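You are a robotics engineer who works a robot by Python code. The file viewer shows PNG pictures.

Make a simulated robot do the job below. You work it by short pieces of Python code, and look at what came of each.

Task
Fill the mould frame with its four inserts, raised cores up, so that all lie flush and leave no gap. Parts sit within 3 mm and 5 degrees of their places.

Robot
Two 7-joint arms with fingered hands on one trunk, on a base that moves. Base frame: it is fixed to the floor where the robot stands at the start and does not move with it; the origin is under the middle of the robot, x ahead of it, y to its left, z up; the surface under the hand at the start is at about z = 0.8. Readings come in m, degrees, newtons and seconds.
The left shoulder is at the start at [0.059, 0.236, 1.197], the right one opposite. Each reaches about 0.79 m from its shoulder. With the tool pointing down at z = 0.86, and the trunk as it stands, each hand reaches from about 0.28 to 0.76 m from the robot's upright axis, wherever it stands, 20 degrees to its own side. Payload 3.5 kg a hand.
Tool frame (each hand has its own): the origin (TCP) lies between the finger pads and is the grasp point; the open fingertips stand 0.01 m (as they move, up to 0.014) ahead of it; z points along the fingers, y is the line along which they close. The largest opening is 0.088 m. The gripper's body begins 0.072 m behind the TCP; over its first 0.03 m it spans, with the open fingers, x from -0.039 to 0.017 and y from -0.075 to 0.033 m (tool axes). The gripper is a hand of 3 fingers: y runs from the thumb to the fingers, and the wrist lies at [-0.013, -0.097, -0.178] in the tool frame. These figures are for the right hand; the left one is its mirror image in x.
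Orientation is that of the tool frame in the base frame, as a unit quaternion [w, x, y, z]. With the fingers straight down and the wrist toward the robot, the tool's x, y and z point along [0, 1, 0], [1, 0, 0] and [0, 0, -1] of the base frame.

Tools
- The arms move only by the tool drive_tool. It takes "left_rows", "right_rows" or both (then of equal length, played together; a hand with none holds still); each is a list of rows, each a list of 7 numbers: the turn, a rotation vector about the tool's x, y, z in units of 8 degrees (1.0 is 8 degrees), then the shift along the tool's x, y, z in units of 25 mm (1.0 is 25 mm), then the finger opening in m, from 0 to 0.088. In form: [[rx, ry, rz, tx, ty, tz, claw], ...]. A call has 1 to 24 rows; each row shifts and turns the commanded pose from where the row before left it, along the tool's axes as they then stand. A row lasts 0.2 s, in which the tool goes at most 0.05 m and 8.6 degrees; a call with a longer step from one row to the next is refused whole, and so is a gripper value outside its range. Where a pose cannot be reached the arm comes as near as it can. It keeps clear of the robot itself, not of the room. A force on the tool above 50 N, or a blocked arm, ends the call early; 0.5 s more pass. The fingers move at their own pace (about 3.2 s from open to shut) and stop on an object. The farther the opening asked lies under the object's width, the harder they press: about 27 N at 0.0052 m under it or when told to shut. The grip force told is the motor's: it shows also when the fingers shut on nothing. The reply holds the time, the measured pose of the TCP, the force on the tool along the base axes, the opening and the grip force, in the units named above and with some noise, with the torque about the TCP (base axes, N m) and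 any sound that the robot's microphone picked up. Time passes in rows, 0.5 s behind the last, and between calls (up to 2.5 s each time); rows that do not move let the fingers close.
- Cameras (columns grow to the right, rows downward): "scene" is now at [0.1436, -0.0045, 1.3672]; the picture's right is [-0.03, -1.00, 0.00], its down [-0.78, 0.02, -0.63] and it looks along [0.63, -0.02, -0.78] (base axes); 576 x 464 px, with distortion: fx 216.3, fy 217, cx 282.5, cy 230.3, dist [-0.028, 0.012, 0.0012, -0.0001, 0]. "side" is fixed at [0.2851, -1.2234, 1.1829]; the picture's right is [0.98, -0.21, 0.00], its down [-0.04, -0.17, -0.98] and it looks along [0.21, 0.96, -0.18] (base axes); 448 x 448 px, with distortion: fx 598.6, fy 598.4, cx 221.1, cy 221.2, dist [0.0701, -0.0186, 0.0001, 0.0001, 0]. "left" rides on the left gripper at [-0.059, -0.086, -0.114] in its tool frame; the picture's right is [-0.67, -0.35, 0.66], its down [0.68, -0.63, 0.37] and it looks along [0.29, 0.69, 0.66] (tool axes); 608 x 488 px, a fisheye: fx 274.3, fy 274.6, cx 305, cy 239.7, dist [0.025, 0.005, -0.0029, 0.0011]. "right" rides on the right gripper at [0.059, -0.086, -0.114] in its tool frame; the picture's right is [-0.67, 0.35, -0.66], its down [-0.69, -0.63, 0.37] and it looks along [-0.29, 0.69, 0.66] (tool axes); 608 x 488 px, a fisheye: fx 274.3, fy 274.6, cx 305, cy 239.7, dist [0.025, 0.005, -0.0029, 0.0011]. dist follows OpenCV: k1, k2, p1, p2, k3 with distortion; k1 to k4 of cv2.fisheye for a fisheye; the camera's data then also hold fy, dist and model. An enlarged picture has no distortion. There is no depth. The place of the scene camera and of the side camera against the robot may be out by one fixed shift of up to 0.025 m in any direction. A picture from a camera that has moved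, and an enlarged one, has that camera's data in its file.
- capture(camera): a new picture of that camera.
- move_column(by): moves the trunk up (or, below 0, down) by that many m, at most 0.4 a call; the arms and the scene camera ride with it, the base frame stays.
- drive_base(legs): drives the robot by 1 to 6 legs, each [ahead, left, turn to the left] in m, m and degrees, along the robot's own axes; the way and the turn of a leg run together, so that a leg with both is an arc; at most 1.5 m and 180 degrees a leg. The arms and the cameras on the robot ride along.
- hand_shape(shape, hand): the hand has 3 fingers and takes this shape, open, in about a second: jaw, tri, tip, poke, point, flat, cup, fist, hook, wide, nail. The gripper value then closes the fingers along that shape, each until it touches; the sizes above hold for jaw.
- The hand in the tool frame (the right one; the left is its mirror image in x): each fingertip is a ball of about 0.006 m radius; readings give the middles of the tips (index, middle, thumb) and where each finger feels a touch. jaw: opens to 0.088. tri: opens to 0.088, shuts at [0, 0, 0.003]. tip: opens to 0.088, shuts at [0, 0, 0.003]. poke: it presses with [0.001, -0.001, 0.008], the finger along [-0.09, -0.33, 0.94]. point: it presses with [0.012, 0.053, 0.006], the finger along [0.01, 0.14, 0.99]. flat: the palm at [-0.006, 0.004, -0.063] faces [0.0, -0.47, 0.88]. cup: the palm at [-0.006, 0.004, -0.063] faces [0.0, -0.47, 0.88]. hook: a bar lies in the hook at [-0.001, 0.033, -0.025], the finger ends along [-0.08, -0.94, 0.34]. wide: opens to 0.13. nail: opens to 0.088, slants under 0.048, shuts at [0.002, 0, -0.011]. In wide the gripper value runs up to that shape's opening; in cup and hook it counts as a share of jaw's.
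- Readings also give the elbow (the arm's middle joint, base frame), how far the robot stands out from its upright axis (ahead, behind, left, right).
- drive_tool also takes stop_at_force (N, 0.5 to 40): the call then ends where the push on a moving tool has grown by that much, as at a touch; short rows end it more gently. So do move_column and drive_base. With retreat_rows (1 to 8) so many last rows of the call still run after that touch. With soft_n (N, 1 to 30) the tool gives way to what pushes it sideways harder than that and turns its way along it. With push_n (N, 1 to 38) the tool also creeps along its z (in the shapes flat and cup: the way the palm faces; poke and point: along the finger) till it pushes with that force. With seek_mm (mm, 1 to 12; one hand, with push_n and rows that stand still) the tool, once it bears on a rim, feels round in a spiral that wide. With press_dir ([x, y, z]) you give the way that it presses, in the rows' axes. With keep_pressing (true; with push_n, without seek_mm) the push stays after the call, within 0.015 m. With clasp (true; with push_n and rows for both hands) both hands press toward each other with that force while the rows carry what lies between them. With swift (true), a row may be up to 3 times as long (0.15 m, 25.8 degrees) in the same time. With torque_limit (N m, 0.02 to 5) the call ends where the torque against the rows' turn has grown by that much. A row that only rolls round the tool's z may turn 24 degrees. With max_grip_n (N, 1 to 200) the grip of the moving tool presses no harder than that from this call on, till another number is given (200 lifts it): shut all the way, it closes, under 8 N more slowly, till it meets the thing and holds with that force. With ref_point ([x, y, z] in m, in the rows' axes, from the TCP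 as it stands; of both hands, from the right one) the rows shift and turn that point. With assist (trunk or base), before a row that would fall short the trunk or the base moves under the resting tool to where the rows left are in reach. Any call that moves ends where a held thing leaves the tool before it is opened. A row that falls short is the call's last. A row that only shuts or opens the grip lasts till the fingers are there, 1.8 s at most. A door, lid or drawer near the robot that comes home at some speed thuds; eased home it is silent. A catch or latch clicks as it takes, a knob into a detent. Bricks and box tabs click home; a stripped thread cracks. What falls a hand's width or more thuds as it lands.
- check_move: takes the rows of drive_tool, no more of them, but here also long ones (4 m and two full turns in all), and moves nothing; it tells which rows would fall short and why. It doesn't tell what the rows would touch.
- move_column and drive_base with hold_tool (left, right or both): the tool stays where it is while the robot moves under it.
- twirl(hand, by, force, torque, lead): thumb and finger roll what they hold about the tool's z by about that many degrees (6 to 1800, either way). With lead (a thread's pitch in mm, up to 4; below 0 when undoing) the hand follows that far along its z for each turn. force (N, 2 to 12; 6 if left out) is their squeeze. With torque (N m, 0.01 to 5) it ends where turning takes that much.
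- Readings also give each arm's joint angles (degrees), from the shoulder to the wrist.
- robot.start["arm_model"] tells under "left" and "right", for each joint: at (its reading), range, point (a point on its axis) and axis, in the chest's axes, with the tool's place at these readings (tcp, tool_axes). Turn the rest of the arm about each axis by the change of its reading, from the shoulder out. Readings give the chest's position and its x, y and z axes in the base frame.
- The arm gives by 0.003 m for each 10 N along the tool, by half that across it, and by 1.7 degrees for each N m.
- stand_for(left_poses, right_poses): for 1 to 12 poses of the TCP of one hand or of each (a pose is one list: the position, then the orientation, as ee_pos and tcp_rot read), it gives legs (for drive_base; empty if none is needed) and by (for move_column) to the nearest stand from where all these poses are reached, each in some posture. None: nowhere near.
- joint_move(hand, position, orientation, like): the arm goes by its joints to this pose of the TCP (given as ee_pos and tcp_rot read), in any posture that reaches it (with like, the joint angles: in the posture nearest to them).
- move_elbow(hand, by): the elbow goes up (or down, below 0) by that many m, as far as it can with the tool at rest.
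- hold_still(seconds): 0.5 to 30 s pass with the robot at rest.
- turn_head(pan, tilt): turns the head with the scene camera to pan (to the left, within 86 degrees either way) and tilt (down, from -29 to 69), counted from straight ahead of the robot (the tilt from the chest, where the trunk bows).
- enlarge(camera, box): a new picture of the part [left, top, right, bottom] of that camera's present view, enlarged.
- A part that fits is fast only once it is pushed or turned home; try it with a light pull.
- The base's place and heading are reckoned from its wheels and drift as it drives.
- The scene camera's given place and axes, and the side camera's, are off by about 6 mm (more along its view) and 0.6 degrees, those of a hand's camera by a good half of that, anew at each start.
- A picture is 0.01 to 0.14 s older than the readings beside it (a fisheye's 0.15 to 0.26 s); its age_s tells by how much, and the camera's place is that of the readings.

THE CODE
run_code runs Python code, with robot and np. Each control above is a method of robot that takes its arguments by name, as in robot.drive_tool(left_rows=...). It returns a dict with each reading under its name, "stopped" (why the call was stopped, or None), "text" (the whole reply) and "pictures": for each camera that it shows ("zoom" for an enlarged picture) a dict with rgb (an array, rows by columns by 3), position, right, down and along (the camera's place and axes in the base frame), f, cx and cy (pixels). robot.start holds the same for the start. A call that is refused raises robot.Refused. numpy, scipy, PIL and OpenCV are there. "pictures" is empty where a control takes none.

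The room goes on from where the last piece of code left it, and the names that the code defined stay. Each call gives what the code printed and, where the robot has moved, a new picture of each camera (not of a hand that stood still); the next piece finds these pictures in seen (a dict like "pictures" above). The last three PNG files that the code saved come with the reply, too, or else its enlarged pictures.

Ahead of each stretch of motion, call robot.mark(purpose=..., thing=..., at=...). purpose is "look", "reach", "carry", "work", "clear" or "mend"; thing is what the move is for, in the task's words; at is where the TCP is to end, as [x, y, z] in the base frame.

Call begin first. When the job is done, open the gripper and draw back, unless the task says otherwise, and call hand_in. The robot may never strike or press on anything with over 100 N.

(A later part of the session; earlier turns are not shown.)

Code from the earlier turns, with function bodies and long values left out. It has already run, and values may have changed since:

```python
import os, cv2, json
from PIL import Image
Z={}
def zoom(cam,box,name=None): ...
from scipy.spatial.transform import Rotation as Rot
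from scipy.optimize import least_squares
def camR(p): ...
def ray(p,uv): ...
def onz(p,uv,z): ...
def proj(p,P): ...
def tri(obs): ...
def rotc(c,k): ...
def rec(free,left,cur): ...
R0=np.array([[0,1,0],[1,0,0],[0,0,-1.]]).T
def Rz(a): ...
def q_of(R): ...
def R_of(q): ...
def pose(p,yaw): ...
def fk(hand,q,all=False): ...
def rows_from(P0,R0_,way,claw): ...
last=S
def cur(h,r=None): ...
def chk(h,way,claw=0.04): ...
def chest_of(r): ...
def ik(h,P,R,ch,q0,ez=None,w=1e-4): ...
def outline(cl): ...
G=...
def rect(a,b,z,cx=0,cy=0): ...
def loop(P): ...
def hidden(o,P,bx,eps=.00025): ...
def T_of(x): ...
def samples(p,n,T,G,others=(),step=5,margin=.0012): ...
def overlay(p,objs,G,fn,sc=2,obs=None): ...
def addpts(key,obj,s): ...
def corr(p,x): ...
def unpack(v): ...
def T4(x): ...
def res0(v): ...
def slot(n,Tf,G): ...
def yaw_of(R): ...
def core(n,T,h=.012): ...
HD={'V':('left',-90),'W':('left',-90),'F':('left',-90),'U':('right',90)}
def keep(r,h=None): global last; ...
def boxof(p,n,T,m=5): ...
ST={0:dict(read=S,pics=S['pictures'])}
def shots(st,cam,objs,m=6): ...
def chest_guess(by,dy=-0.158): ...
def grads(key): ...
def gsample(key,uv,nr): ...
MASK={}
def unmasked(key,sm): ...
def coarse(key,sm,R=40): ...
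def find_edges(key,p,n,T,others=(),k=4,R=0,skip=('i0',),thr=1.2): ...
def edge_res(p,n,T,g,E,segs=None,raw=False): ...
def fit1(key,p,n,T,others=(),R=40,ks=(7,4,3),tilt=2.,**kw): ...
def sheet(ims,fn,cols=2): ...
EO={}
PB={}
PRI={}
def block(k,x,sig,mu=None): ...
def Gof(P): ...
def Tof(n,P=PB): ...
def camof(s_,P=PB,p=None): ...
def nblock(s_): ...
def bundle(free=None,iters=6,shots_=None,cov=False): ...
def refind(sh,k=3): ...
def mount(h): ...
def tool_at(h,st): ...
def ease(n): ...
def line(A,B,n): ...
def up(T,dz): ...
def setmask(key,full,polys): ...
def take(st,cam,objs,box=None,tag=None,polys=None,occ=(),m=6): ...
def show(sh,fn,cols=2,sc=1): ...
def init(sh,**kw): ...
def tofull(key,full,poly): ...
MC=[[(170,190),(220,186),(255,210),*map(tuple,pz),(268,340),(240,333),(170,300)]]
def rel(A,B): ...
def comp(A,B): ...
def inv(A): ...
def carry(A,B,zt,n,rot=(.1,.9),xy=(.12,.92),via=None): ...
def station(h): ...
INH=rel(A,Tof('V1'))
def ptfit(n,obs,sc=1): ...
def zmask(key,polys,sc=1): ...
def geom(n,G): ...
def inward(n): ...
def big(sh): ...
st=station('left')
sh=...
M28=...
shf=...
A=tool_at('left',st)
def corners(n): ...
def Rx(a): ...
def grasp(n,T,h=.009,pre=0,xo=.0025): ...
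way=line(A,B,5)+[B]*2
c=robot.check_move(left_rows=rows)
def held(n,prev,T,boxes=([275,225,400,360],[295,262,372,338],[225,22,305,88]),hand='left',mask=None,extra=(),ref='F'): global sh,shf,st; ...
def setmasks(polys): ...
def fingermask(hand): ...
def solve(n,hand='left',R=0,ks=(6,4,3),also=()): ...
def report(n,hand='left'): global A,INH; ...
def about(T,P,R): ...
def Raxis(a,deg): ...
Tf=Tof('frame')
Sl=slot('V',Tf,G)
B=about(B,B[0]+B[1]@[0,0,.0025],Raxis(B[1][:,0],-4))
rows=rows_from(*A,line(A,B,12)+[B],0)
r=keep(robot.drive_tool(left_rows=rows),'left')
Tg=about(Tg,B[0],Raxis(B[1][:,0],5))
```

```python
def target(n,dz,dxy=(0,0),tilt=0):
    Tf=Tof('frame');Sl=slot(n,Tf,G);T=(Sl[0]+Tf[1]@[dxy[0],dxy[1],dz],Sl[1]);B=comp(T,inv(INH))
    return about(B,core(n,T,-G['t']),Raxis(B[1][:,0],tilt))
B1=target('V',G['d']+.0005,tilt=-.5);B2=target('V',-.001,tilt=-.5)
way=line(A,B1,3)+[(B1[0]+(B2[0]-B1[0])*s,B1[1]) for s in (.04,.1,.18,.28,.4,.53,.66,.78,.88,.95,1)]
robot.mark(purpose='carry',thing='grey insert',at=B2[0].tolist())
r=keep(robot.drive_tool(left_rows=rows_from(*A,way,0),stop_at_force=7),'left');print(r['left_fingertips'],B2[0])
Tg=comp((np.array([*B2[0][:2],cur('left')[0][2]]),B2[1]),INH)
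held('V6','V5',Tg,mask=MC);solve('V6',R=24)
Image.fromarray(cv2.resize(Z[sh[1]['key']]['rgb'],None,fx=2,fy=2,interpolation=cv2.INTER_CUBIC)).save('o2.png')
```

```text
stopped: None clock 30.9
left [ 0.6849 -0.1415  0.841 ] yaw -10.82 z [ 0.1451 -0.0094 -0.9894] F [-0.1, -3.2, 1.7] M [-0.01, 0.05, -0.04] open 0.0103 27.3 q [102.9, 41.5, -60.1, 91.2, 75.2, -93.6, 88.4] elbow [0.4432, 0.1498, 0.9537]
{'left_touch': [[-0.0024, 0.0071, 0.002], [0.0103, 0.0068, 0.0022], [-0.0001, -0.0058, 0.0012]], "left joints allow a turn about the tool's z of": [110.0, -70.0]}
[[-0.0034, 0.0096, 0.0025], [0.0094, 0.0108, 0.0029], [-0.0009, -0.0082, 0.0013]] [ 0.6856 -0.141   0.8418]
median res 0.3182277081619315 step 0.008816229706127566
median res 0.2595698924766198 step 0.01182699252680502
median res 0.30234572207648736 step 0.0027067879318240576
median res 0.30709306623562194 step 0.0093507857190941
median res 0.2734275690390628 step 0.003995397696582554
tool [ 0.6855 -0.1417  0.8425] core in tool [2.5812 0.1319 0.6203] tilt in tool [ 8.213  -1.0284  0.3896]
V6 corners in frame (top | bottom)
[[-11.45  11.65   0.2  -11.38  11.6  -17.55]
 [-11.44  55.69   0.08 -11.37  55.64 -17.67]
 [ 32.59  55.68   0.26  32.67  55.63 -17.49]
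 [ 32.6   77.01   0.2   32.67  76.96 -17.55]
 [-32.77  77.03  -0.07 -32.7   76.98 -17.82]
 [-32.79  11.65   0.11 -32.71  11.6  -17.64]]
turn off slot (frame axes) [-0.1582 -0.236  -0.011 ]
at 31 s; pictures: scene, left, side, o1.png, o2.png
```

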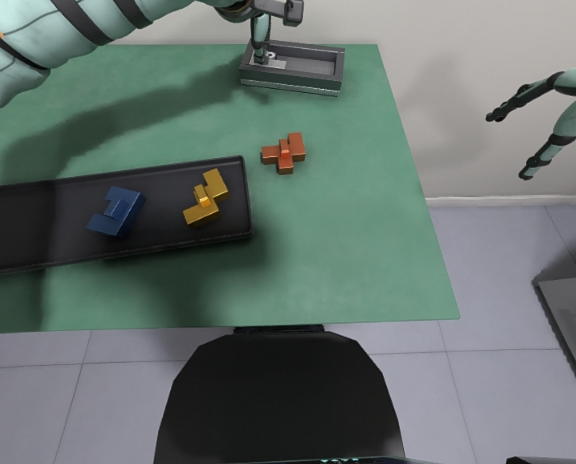

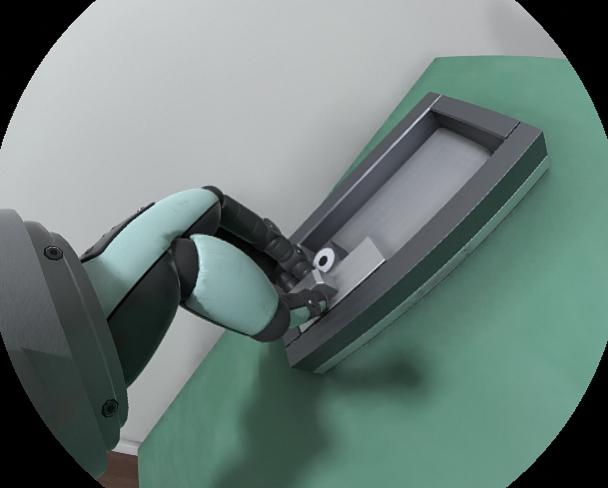

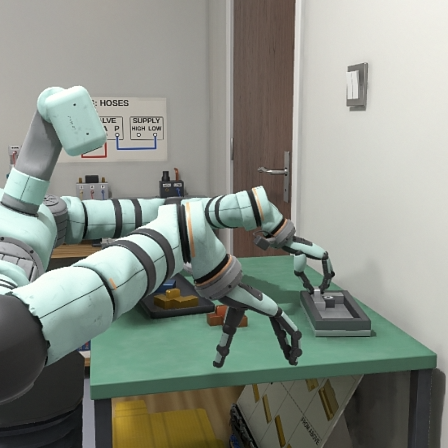

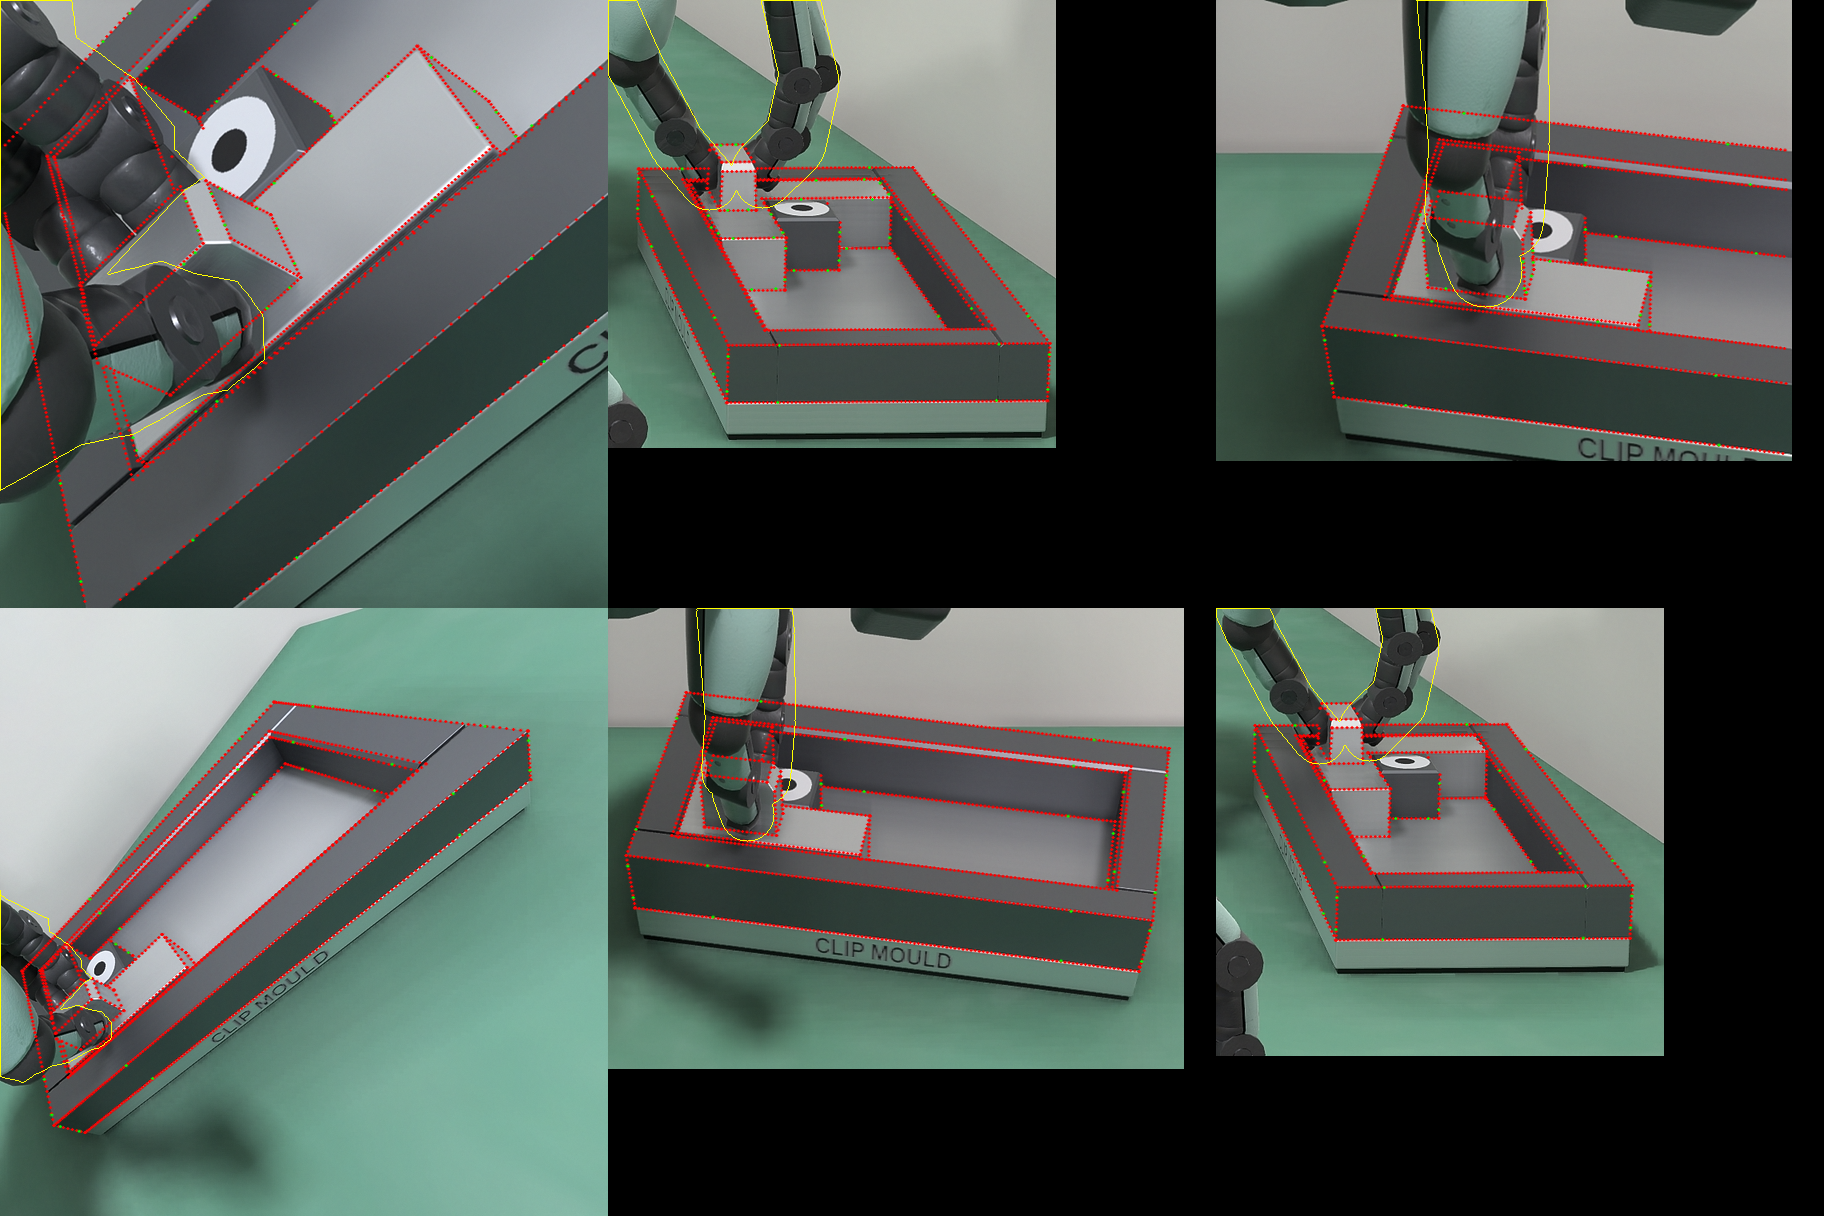

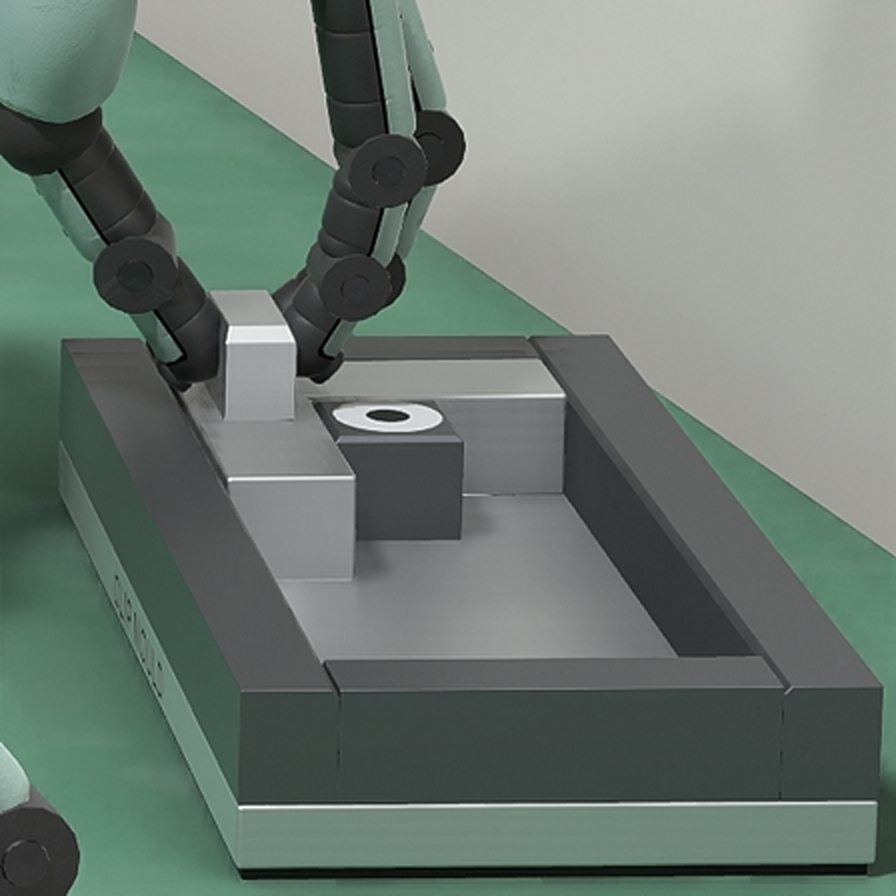

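```python
sd=bundle();A=tool_at('left',st)
for k in('frame','W','F','U','ml'): print(k,PB[k].round(2),sd[k].round(2))
GW=grasp('W',Tof('W'),h=.0095,pre=4)
for by in(-.2,-.16,-.13):
  for ez in(.92,.98):
    for T in(GW,up(GW,.05)):
        q,e,pts=ik('left',*T,chest_guess(by),np.array(last['left_joint angles']),ez);print(by,q.round(0),round(e,4),pts[3])
way=carry(up(A,.001),up(GW,.012),.885,20,xy=(.15,.9),rot=(.15,.9))
rows=rows_from(*A,[up(A,.001)]+way+[GW],.03);print(robot.check_move(left_rows=rows)['text'])
```

```text
median res 0.3445730804687227 step 0.013398707803877325
frame [ 697.42 -197.81  830.93   -0.03    0.02  -11.05] [0.7  0.57 1.25 0.03 0.04 0.09]
W [417.33 -60.31 822.82  -0.01  -0.01  25.91] [0.62 0.65 1.24 0.04 0.04 0.1 ]
F [ 494.87 -173.04  818.78    0.02   -0.02    5.86] [0.71 0.65 1.24 0.04 0.04 0.1 ]
U [394.27  46.16 822.86  -0.07  -0.01 -15.97] [0.55 0.63 1.25 0.04 0.04 0.1 ]
ml [ 1.21 -0.59  0.39 -0.08  0.04 -0.08] [0.9  0.76 0.95 0.07 0.05 0.07]
-0.2 [ 69.  65. -25. 144. 107. -91.  51.] 0.0005 [0.3414 0.3002 0.888 ]
-0.2 [ 77.  65. -22. 141. 118. -95.  55.] 0.0 [0.3578 0.293  0.92  ]
-0.2 [ 71.  68. -29. 144. 106. -86.  49.] 0.001 [0.3391 0.307  0.9058]
-0.2 [ 87.  77. -36. 142. 115. -78.  48.] 0.0 [0.3366 0.3149 0.98  ]
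-0.16 [ 61.  65. -33. 141.  96. -82.  42.] 0.0 [0.3097 0.3071 0.92  ]
-0.16 [ 65.  60. -24. 140. 109. -95.  49.] 0.0 [0.3294 0.2898 0.92  ]
-0.16 [ 73.  74. -48. 142.  92. -67.  42.] 0.0 [0.3118 0.3197 0.98  ]
-0.16 [ 74.  71. -36. 141. 105. -78.  45.] 0.0 [0.321  0.3124 0.98  ]
-0.13 [ 53.  59. -34. 138.  90. -81.  37.] 0.0 [0.2853 0.3001 0.9201]
-0.13 [ 56.  55. -25. 138. 102. -95.  43.] 0.0 [0.304  0.284  0.9201]
-0.13 [ 64.  69. -48. 138.  86. -67.  37.] 0.0 [0.2955 0.3156 0.98  ]
-0.13 [ 65.  67. -37. 139.  98. -78.  41.] 0.0 [0.3042 0.3087 0.98  ]
every row is in reach
left fingertips at the last pose, as now bent (base frame): [[0.41, -0.074, 0.833], [0.422, -0.07, 0.832], [0.405, -0.057, 0.833]]
at 31 s; pictures: scene, side
```

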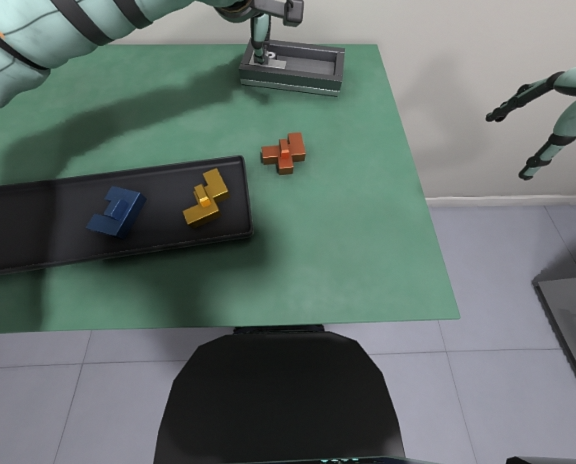

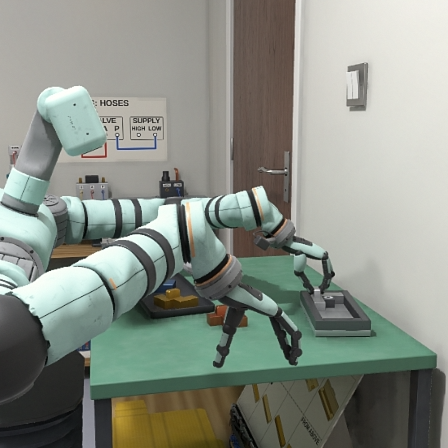

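```python
robot.mark(purpose='clear',thing='grey insert',at=(A[0]+[0,0,.021]).tolist())
r=keep(robot.drive_tool(left_rows=rows_from(*A,[A],.03)),'left')
assert r['left_opening']>.024
r=keep(robot.move_column(by=0.02),'left');print(r['chest position'],r['chest axes'])
st=station('left');A=tool_at('left',st)
GW=grasp('W',Tof('W'),h=.0088,pre=4)
way=carry(A,up(GW,.016),.885,16,xy=(.05,.88),rot=(.05,.9))
rows=rows_from(*A,way,.03);c=robot.check_move(left_rows=rows_from(*A,way+[GW],.03));print(c['text'])
print(ik('left',*GW,chest_of(last),np.array(last['left_joint angles']),.94))
if 'every row' in c['text']:
    robot.mark(purpose='reach',thing='yellow insert',at=GW[0].tolist())
    r=keep(robot.drive_tool(left_rows=rows),'left');print(r['left_fingertips'])
```

```text
stopped: None clock 32.4
left [ 0.6853 -0.141   0.8439] yaw -10.65 z [ 0.1451 -0.0092 -0.9894] F [1.3, -0.1, 4.7] M [0.0, 0.06, 0.01] open 0.0316 0.0 q [103.0, 41.5, -60.0, 91.1, 75.4, -93.8, 88.5] elbow [0.4463, 0.1478, 0.9538]
{'left_mean force': [0.48, -0.86, 1.78], 'left_touch': [None, None, [-0.0031, -0.0244, 0.0097]], 'right_mean force': [0.08, -0.18, -0.01], "left joints allow a turn about the tool's z of": [110.0, -70.0]}
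stopped: None clock 33.4
left [ 0.6848 -0.1399  0.8611] yaw -10.71 z [ 0.1432 -0.0134 -0.9896] F [-0.9, -0.2, 0.4] M [-0.02, -0.01, -0.03] open 0.0318 0.1 q [92.8, 34.3, -47.5, 87.8, 69.6, -100.1, 82.5] elbow [0.4308, 0.1315, 0.9354]
{}
[0.0831, -0.1603, 0.9904] [[0.9341, 0.0017, -0.3569], [-0.0013, 1.0, 0.0013], [0.3569, -0.0008, 0.9341]]
Traceback (most recent call last):
  File "code37", line 6, in <module>
    st=station('left');A=tool_at('left',st)
                         ~~~~~~~^^^^^^^^^^^
  File "code20", line 11, in tool_at
    p=camof(dict(key=h,st=st),p=ST[st]['pics'][h]);t,Rm=mount(h);R=camR(p).T@Rm.T
  File "code19", line 28, in camof
    p=corr(p,(P['m'+c]+P[f"n{c}{s_['st']}"])*mm)
                       ~^^^^^^^^^^^^^^^^^^^
KeyError: 'nl12'
at 33 s; pictures: scene, right, left, side
```

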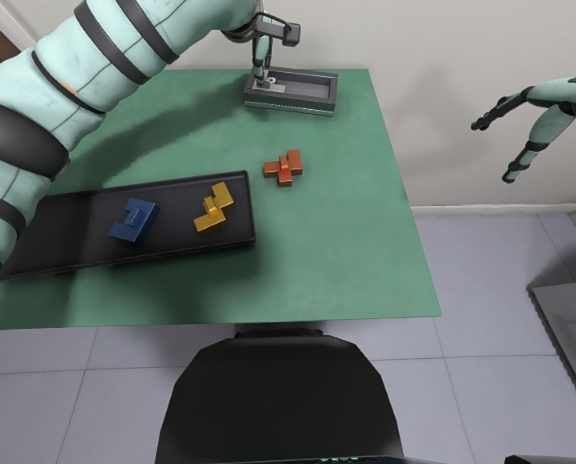

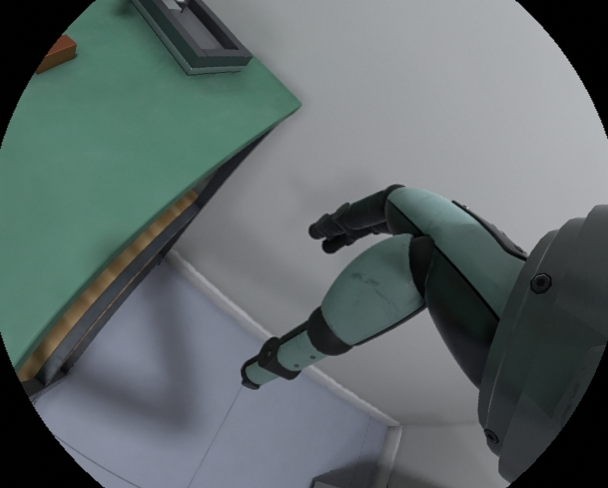

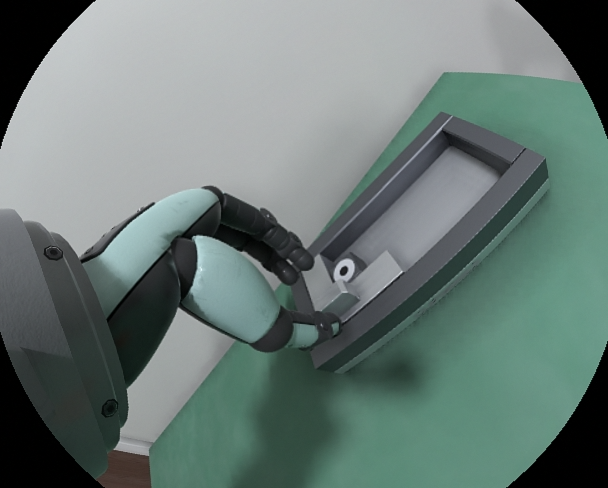

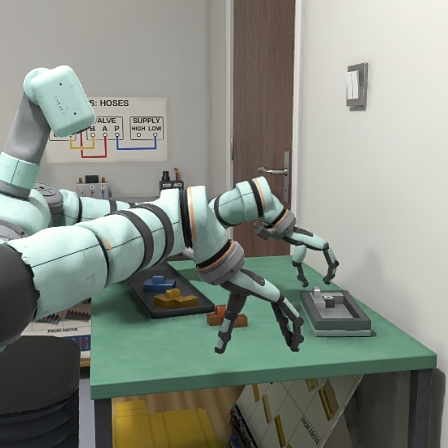

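```python
block('V7',PB['V6'],[3,3,3,.3,.3,2])
sh=[take(st,'left',['V7','frame'],polys=M28),take(st,'left',['frame','V7'],polys=M28)]
init(sh,R=20);bundle();refind(sh);bundle();corners('V7')
A=tool_at('left',st)
GW=grasp('W',Tof('W'),h=.009,pre=4)
way=carry(A,up(GW,.016),.885,16,xy=(.05,.88),rot=(.05,.9))
rows=rows_from(*A,way,.03);c=robot.check_move(left_rows=rows_from(*A,way+[GW],.03));print(c['text'])
print(ik('left',*GW,chest_of(last),np.array(last['left_joint angles']),.94))
if 'every row' in c['text']:
    robot.mark(purpose='reach',thing='yellow insert',at=GW[0].tolist())
    r=keep(robot.drive_tool(left_rows=rows),'left');print(r['left_fingertips'],way[-1][0])
```

```text
median res 0.34866006292693863 step 0.09445310087218625
median res 0.3477607061875717 step 0.04395567970764088
V7 corners in frame (top | bottom)
[[ -9.94  12.25  -2.85  -9.83  12.26 -20.59]
 [ -9.56  56.3   -2.82  -9.46  56.31 -20.57]
 [ 34.48  55.92  -2.57  34.58  55.93 -20.31]
 [ 34.66  77.26  -2.55  34.76  77.27 -20.3 ]
 [-30.72  77.82  -2.93 -30.62  77.83 -20.68]
 [-31.28  12.43  -2.97 -31.18  12.44 -20.71]]
every row is in reach
left fingertips at the last pose, as now bent (base frame): [[0.414, -0.085, 0.833], [0.427, -0.08, 0.833], [0.4, -0.045, 0.831]]
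(array([ 69.1546,  71.0958, -36.227 , 143.7555,  98.5091, -76.5758,  44.7041]), np.float64(1.5672012271940492e-07), array([[0.1172, 0.0145, 0.9783],
       [0.1389, 0.0781, 0.9831],
       [0.1865, 0.1535, 0.9687],
       [0.3221, 0.315 , 0.94  ],
       [0.3578, 0.2287, 0.9618],
       [0.3727, 0.0399, 1.0058],
       [0.3884, 0.0074, 0.9643]]))
stopped: None clock 37.7
left [ 0.4102 -0.0654  0.8506] yaw -63.73 z [ 0.0324 -0.0684 -0.9971] F [-0.5, 0.0, 0.0] M [0.02, 0.01, 0.0] open 0.0319 0.0 q [64.7, 62.9, -25.2, 143.2, 104.9, -90.7, 49.1] elbow [0.3267, 0.2981, 0.9041]
{"left joints allow a turn about the tool's z of": [90.0, 0.0]}
[[-0.0051, 0.0197, 0.0036], [0.0109, 0.0211, 0.0031], [-0.0002, -0.0211, 0.0025]] [ 0.409  -0.0638  0.8512]
at 38 s; pictures: scene, left, side, 228_zoom.png, 229_zoom.png
```

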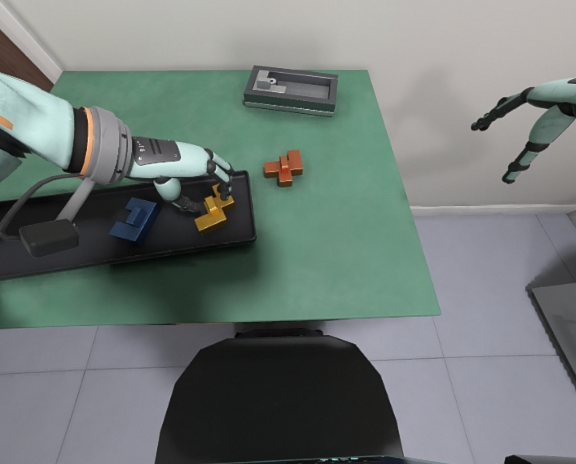

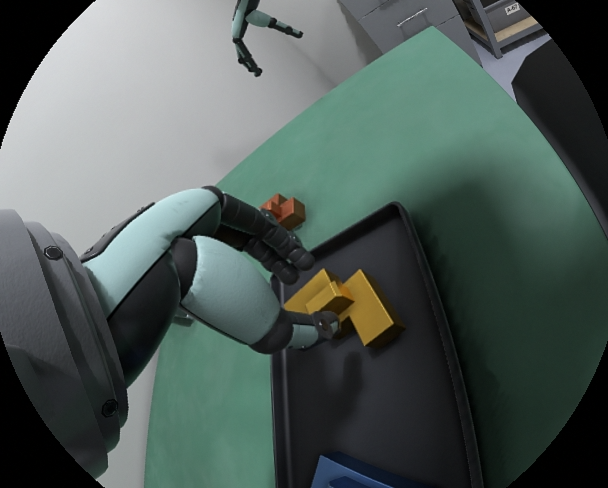

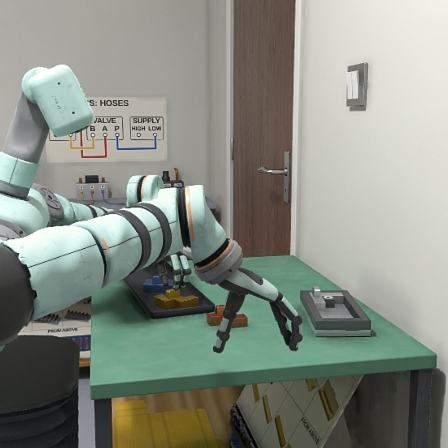

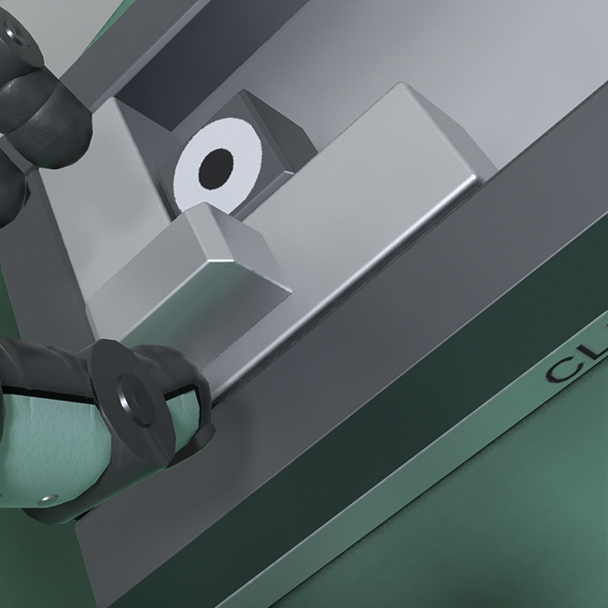

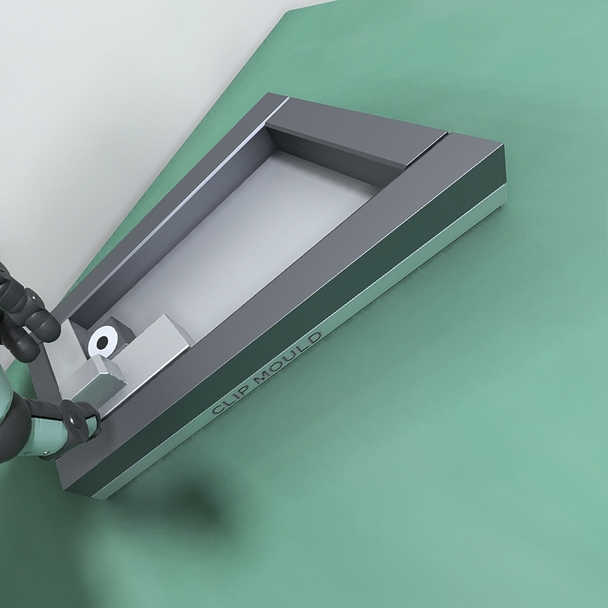

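```python
old=sh
st=station('left')
def setT(n,T,sig=None):
    e=T[1]@Rz(-yaw_of(T[1]));rv=Rot.from_matrix(e).as_rotvec(degrees=True)
    x=least_squares(lambda x:(T_of([0,0,0,*x])[1]-T[1]).ravel(),[rv[0],rv[1],yaw_of(T[1])]).x
    sig=PRI[n][1] if sig is None else sig;PB.pop(n,None);block(n,[*T[0]*1000,*x],sig)
setT('V7',slot('V',Tof('frame'),G))
for s_ in old: EO.pop((s_['key'],'V7'))
sh=[take(st,'left',['W'],polys=M28),take(st,'left',['F'],polys=M28),take(st,'scene',['frame','V7'],m=3),take(st,'side',['frame','V7']),take(st,'scene',['F']),take(st,'scene',['V7','frame'],m=8)]
init(sh,R=30)
for s_ in sh: EO.pop((s_['key'],'V7'),None)
bundle();setT('V7',slot('V',Tof('frame'),G));refind(sh+old,4);bundle();refind(sh+old);bundle();show(sh[:2]+old[:1]+sh[2:4]+sh[5:],'o1.png',3);corners('V7')
A=tool_at('left',st);GW=grasp('W',Tof('W'),h=.009,pre=4);print(A[0],GW[0],Rot.from_matrix(A[1].T@GW[1]).as_rotvec(degrees=True),PB['ml'],mount('left')[0],PB[f'nl{st}'])
```

```text
median res 0.34940210227583257 step 0.01789957571838615
median res 0.35676147498953154 step 0.04119938141327593
median res 0.3485528955889742 step 0.025621100627475028
V7 corners in frame (top | bottom)
[[-11.43  11.66  -0.18 -11.4   11.7  -17.93]
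 [-11.39  55.7   -0.08 -11.35  55.74 -17.83]
 [ 32.66  55.66  -0.    32.69  55.7  -17.75]
 [ 32.68  77.     0.05  32.71  77.04 -17.71]
 [-32.7   77.06  -0.07 -32.67  77.1  -17.82]
 [-32.76  11.68  -0.22 -32.73  11.72 -17.97]]
[ 0.4086 -0.0651  0.8505] [ 0.4094 -0.0637  0.8352] [ 0.3548 -0.0571  0.3178] [ 0.2846 -1.2176 -0.0874 -0.1314  0.0086 -0.1146] [-0.0598 -0.0847 -0.1121] [-0.1042 -1.1273  0.3422 -0.0195 -0.0481  0.0015]
at 38 s; pictures: o1.png
```

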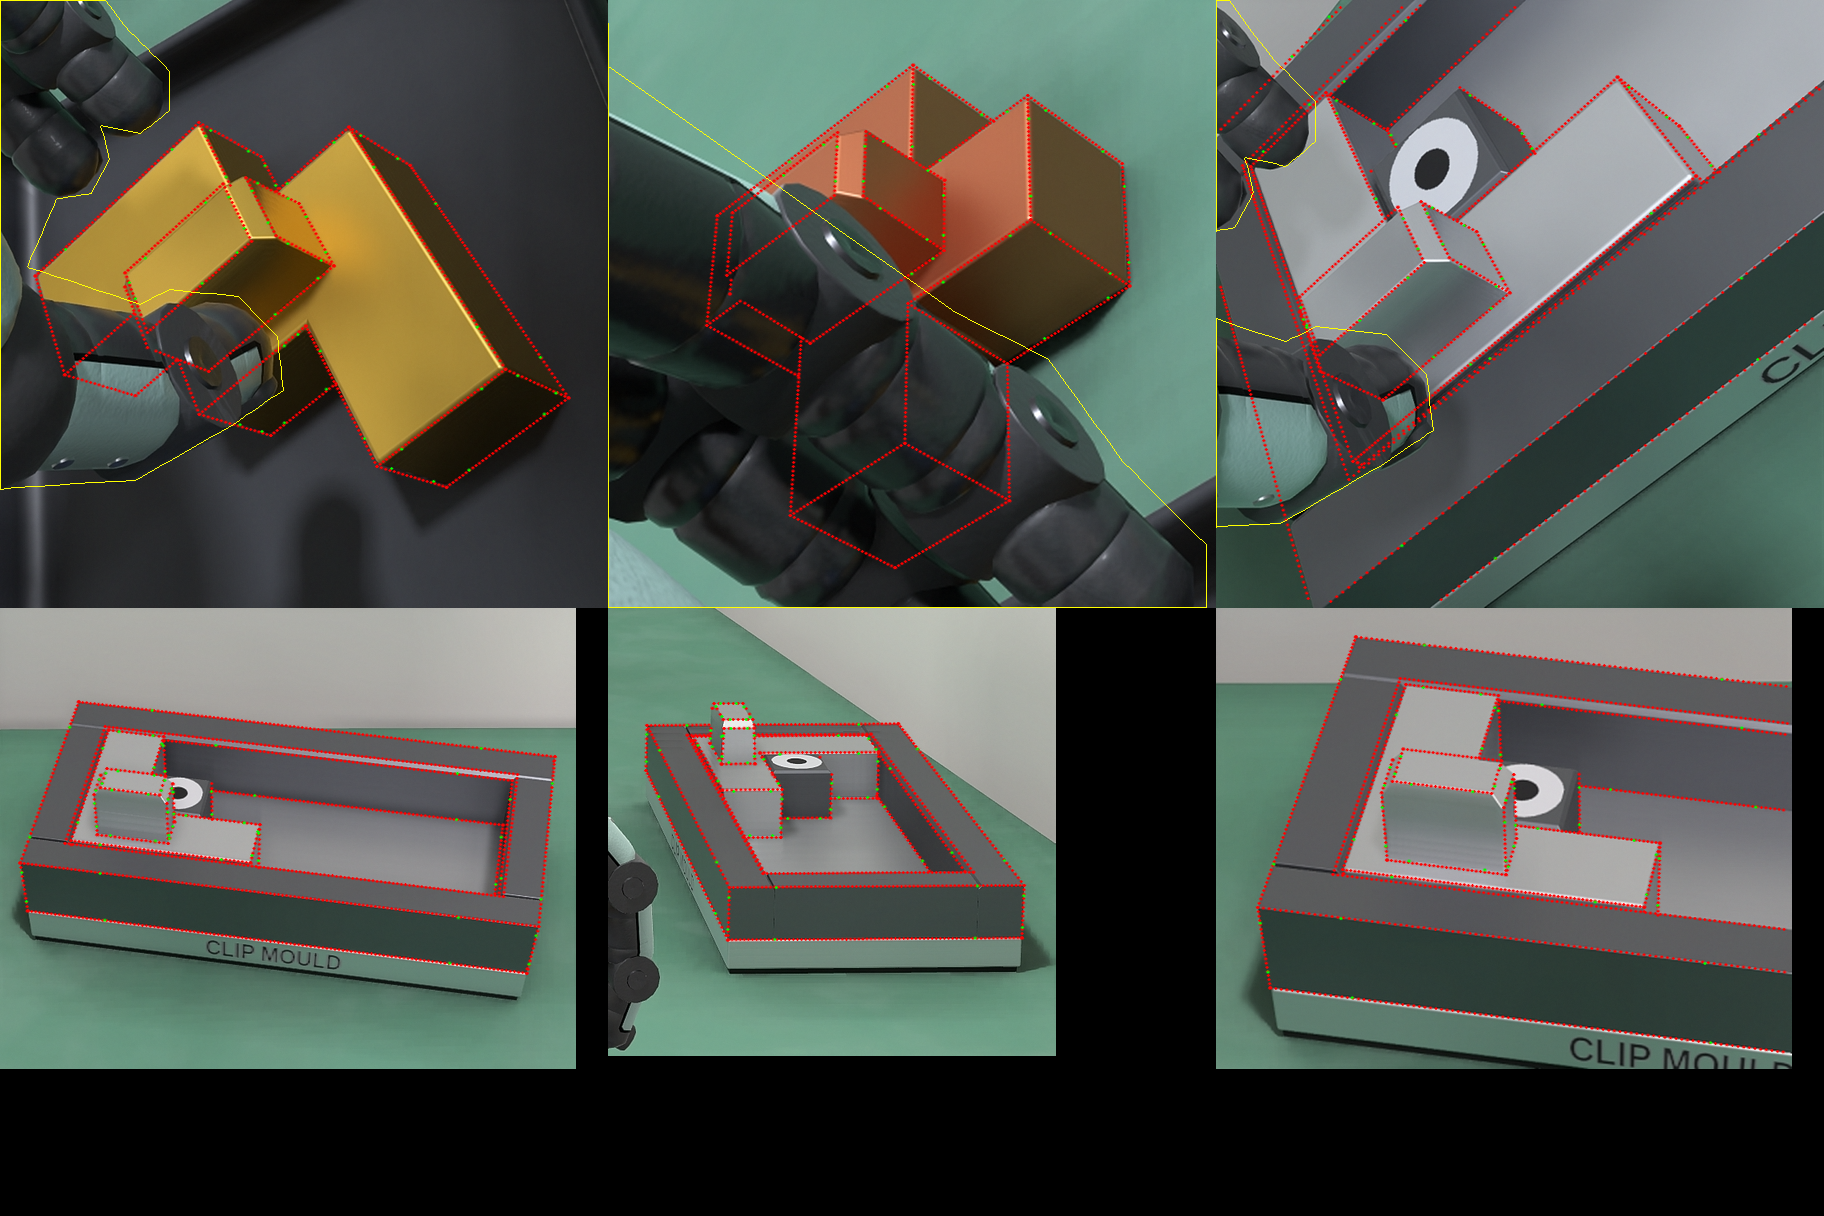

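```python
GW=grasp('W',Tof('W'),h=.009,pre=4,xo=.002);GW=about(GW,core('W',Tof('W'),.009),Raxis(GW[1][:,1],-2.5))
rows=rows_from(*A,line(A,GW,5)+[GW]*2,[.03,.03,.026,.022,.022,0,0])
c=robot.check_move(left_rows=rows);print(c['text'],ik('left',*GW,chest_of(last),np.array(last['left_joint angles']))[:2]);assert 'every row' in c['text']
robot.mark(purpose='reach',thing='yellow insert',at=GW[0].tolist())
r=keep(robot.drive_tool(left_rows=rows),'left');print(r['left_fingertips'])
st=station('left');block('W1',PB['W'],[3,3,.3,.5,.5,3])
sh=[take(st,'left',['W1'],polys=MC),take(st,'left',['F'],polys=MC)]
init(sh,R=20);bundle([f'nl{st}','W1'],shots_=sh);refind(sh);bundle([f'nl{st}','W1'],shots_=sh);shf=[];report('W1');print(PB['W1']-PB['W'])
```

```text
every row is in reach
left fingertips at the last pose, as now bent (base frame): [[0.415, -0.084, 0.834], [0.429, -0.078, 0.833], [0.401, -0.044, 0.832]] (array([ 61.6585,  62.017 , -26.3952, 140.8721, 103.623 , -88.2349,  45.0042]), np.float64(1.475759121424503e-08))
stopped: None clock 40.2
left [ 0.4102 -0.0644  0.834 ] yaw -64.14 z [-0.0058 -0.0731 -0.9973] F [-0.6, -0.3, 0.8] M [0.05, -0.02, 0.03] open 0.011 27.3 q [61.6, 62.2, -25.6, 141.9, 104.3, -89.3, 46.0] elbow [0.3195, 0.2977, 0.8904]
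{'left_mean force': [0.51, -0.24, 0.05], 'left_touch': [[-0.0012, 0.0082, 0.001], [0.0079, 0.0061, 0.0016], [-0.0012, -0.0047, 0.0005]], 'right_mean force': [0.1, 0.46, 0.22], "left joints allow a turn about the tool's z of": [90.0, -10.0]}
[[-0.001, 0.0115, 0.0012], [0.0092, 0.0093, 0.0029], [-0.002, -0.0079, 0.0013]]
median res 0.7188339490422695 step 0.09825388408600566
median res 0.5260984599814755 step 0.031924631319497694
tool [ 0.4097 -0.0645  0.8339] core in tool [3.7844 1.3803 0.8258] tilt in tool [ 4.2062  2.8635 -3.3924]
W1 corners in frame (top | bottom)
[[-317.93   51.86   -8.04 -317.9    52.1   -25.79]
 [-301.08   66.03   -7.82 -301.05   66.28  -25.57]
 [-286.9    49.19   -8.02 -286.87   49.43  -25.77]
 [-253.73   77.1    -7.58 -253.69   77.34  -25.33]
 [-267.46   93.42   -7.39 -267.43   93.66  -25.14]
 [-284.31   79.25   -7.61 -284.28   79.49  -25.36]
 [-298.49   96.09   -7.41 -298.46   96.34  -25.16]
 [-315.34   81.92   -7.63 -315.31   82.16  -25.38]
 [-329.52   98.77   -7.43 -329.49   99.01  -25.18]
 [-345.85   85.03   -7.64 -345.81   85.27  -25.39]]
turn off slot (frame axes) [  0.7747   0.2427 -49.92  ]
[ 1.5494 -0.5204  0.3414  0.7396 -0.222   3.1108]
at 40 s; pictures: scene, left, side, o1.png
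```

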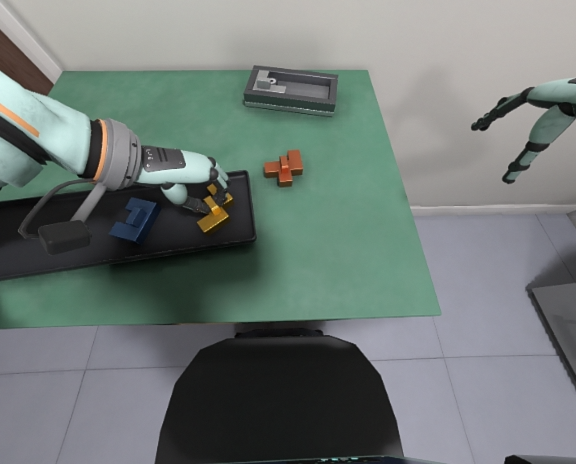

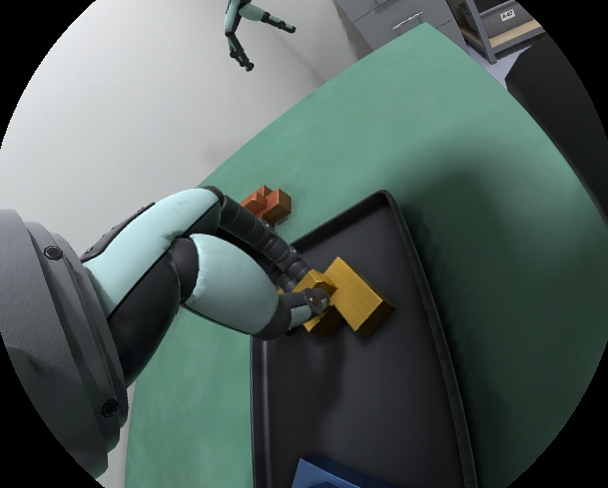

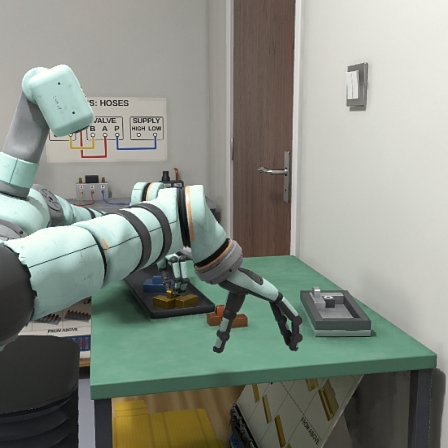

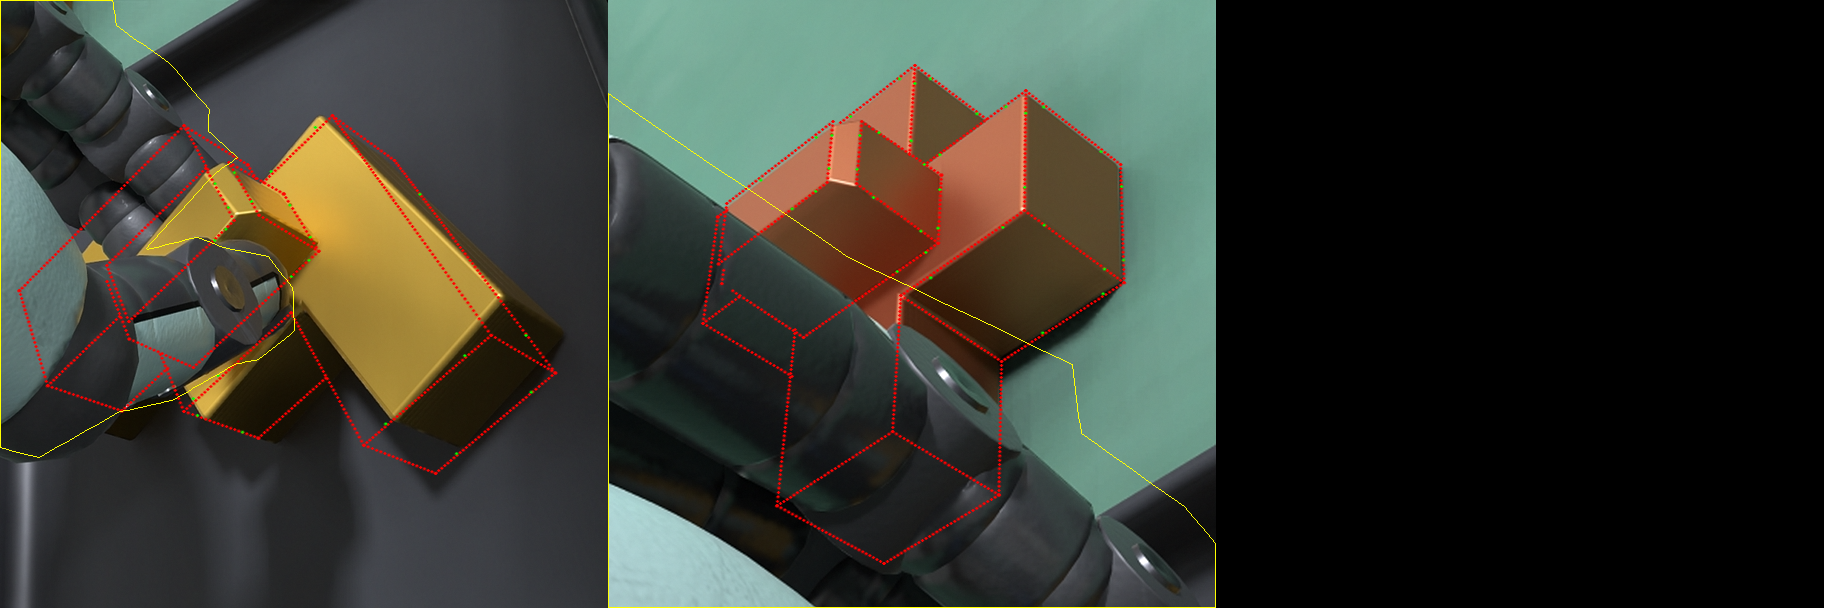

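```python
ptfit('W1',[(sh[0],'t 0 320 116;t 9 502 296;t 8 394 420;b 9 567 337;t 6 205 418;b 6 276 444;c0 3 319 245;c2 3 235 215')])
shF=sh[1]
sh=[sh[0],take(st,'side',['W1'],m=14),take(st,'scene',['W1'],m=8)]
shf=[shF,take(st,'scene',['U']),take(st,'side',['frame','V7'])];ex=[take(st,'scene',['F']),take(st,'scene',['frame','V7'])]
init(shf[1:]+ex,R=30);bundle([f'ns{st}',f'nd{st}'],shots_=shf+ex);fingermask('left')
for k in(6,4,3): refind(sh+shf+ex,k);bundle([f'nl{st}',f'ns{st}',f'nd{st}','W1'],shots_=sh+shf+ex)
report('W1');print(PB['W1']-PB['W'],[Z[s_['key']]['age_s'] for s_ in sh])
def tips(n,hand='left'):
    for k in('_fingertips','_touch'):
        print(k,[None if t is None else (((np.array(t)-INH[0])@INH[1]-[G[n+'x'],0,0])*1000).round(1).tolist() for t in last.get(hand+k,[])])
tips('W')
Image.fromarray(cv2.resize(Z[sh[2]['key']]['rgb'],None,fx=2,fy=2,interpolation=cv2.INTER_CUBIC)).save('o2.png')
```

```text
W1 [419.3231 -60.1204 822.113    0.3344   0.0918  36.4745] 3.9148048221101135
median res 0.42510680770147147 step 0.0008013125582418153
median res 0.5350890426400438 step 0.013354421946523951
median res 0.474271194266371 step 0.004201858168104021
median res 0.42002302473056397 step 0.001993141045060411
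tool [ 0.4091 -0.064   0.8342] core in tool [3.8903 0.5655 1.7622] tilt in tool [  2.9851   2.3915 -11.1555]
W1 corners in frame (top | bottom)
[[-315.47   51.2    -8.19 -315.38   51.05  -25.95]
 [-300.7    67.53   -8.25 -300.61   67.38  -26.  ]
 [-284.37   52.76   -8.04 -284.28   52.61  -25.79]
 [-255.28   84.91   -8.16 -255.19   84.76  -25.91]
 [-271.11   99.22   -8.36 -271.01   99.08  -26.11]
 [-285.88   82.89   -8.3  -285.79   82.75  -26.05]
 [-302.21   97.66   -8.51 -302.12   97.52  -26.26]
 [-316.98   81.33   -8.45 -316.89   81.19  -26.2 ]
 [-333.31   96.1    -8.66 -333.22   95.96  -26.41]
 [-347.63   80.28   -8.61 -347.53   80.13  -26.36]]
turn off slot (frame axes) [ -0.3421  -0.4626 -42.1308]
[ 0.2038  1.3014 -0.4271 -0.5294 -0.1775 10.9007] [0.251, 0.013, 0.049]
_fingertips [[-6.9, -9.8, 10.3], [3.5, -9.7, 8.2], [-4.1, 9.4, 9.2]]
_touch [[-6.4, -6.5, 10.4], [2.9, -6.2, 9.3], [-3.9, 6.2, 10.2]]
at 40 s; pictures: o1.png, o2.png
```

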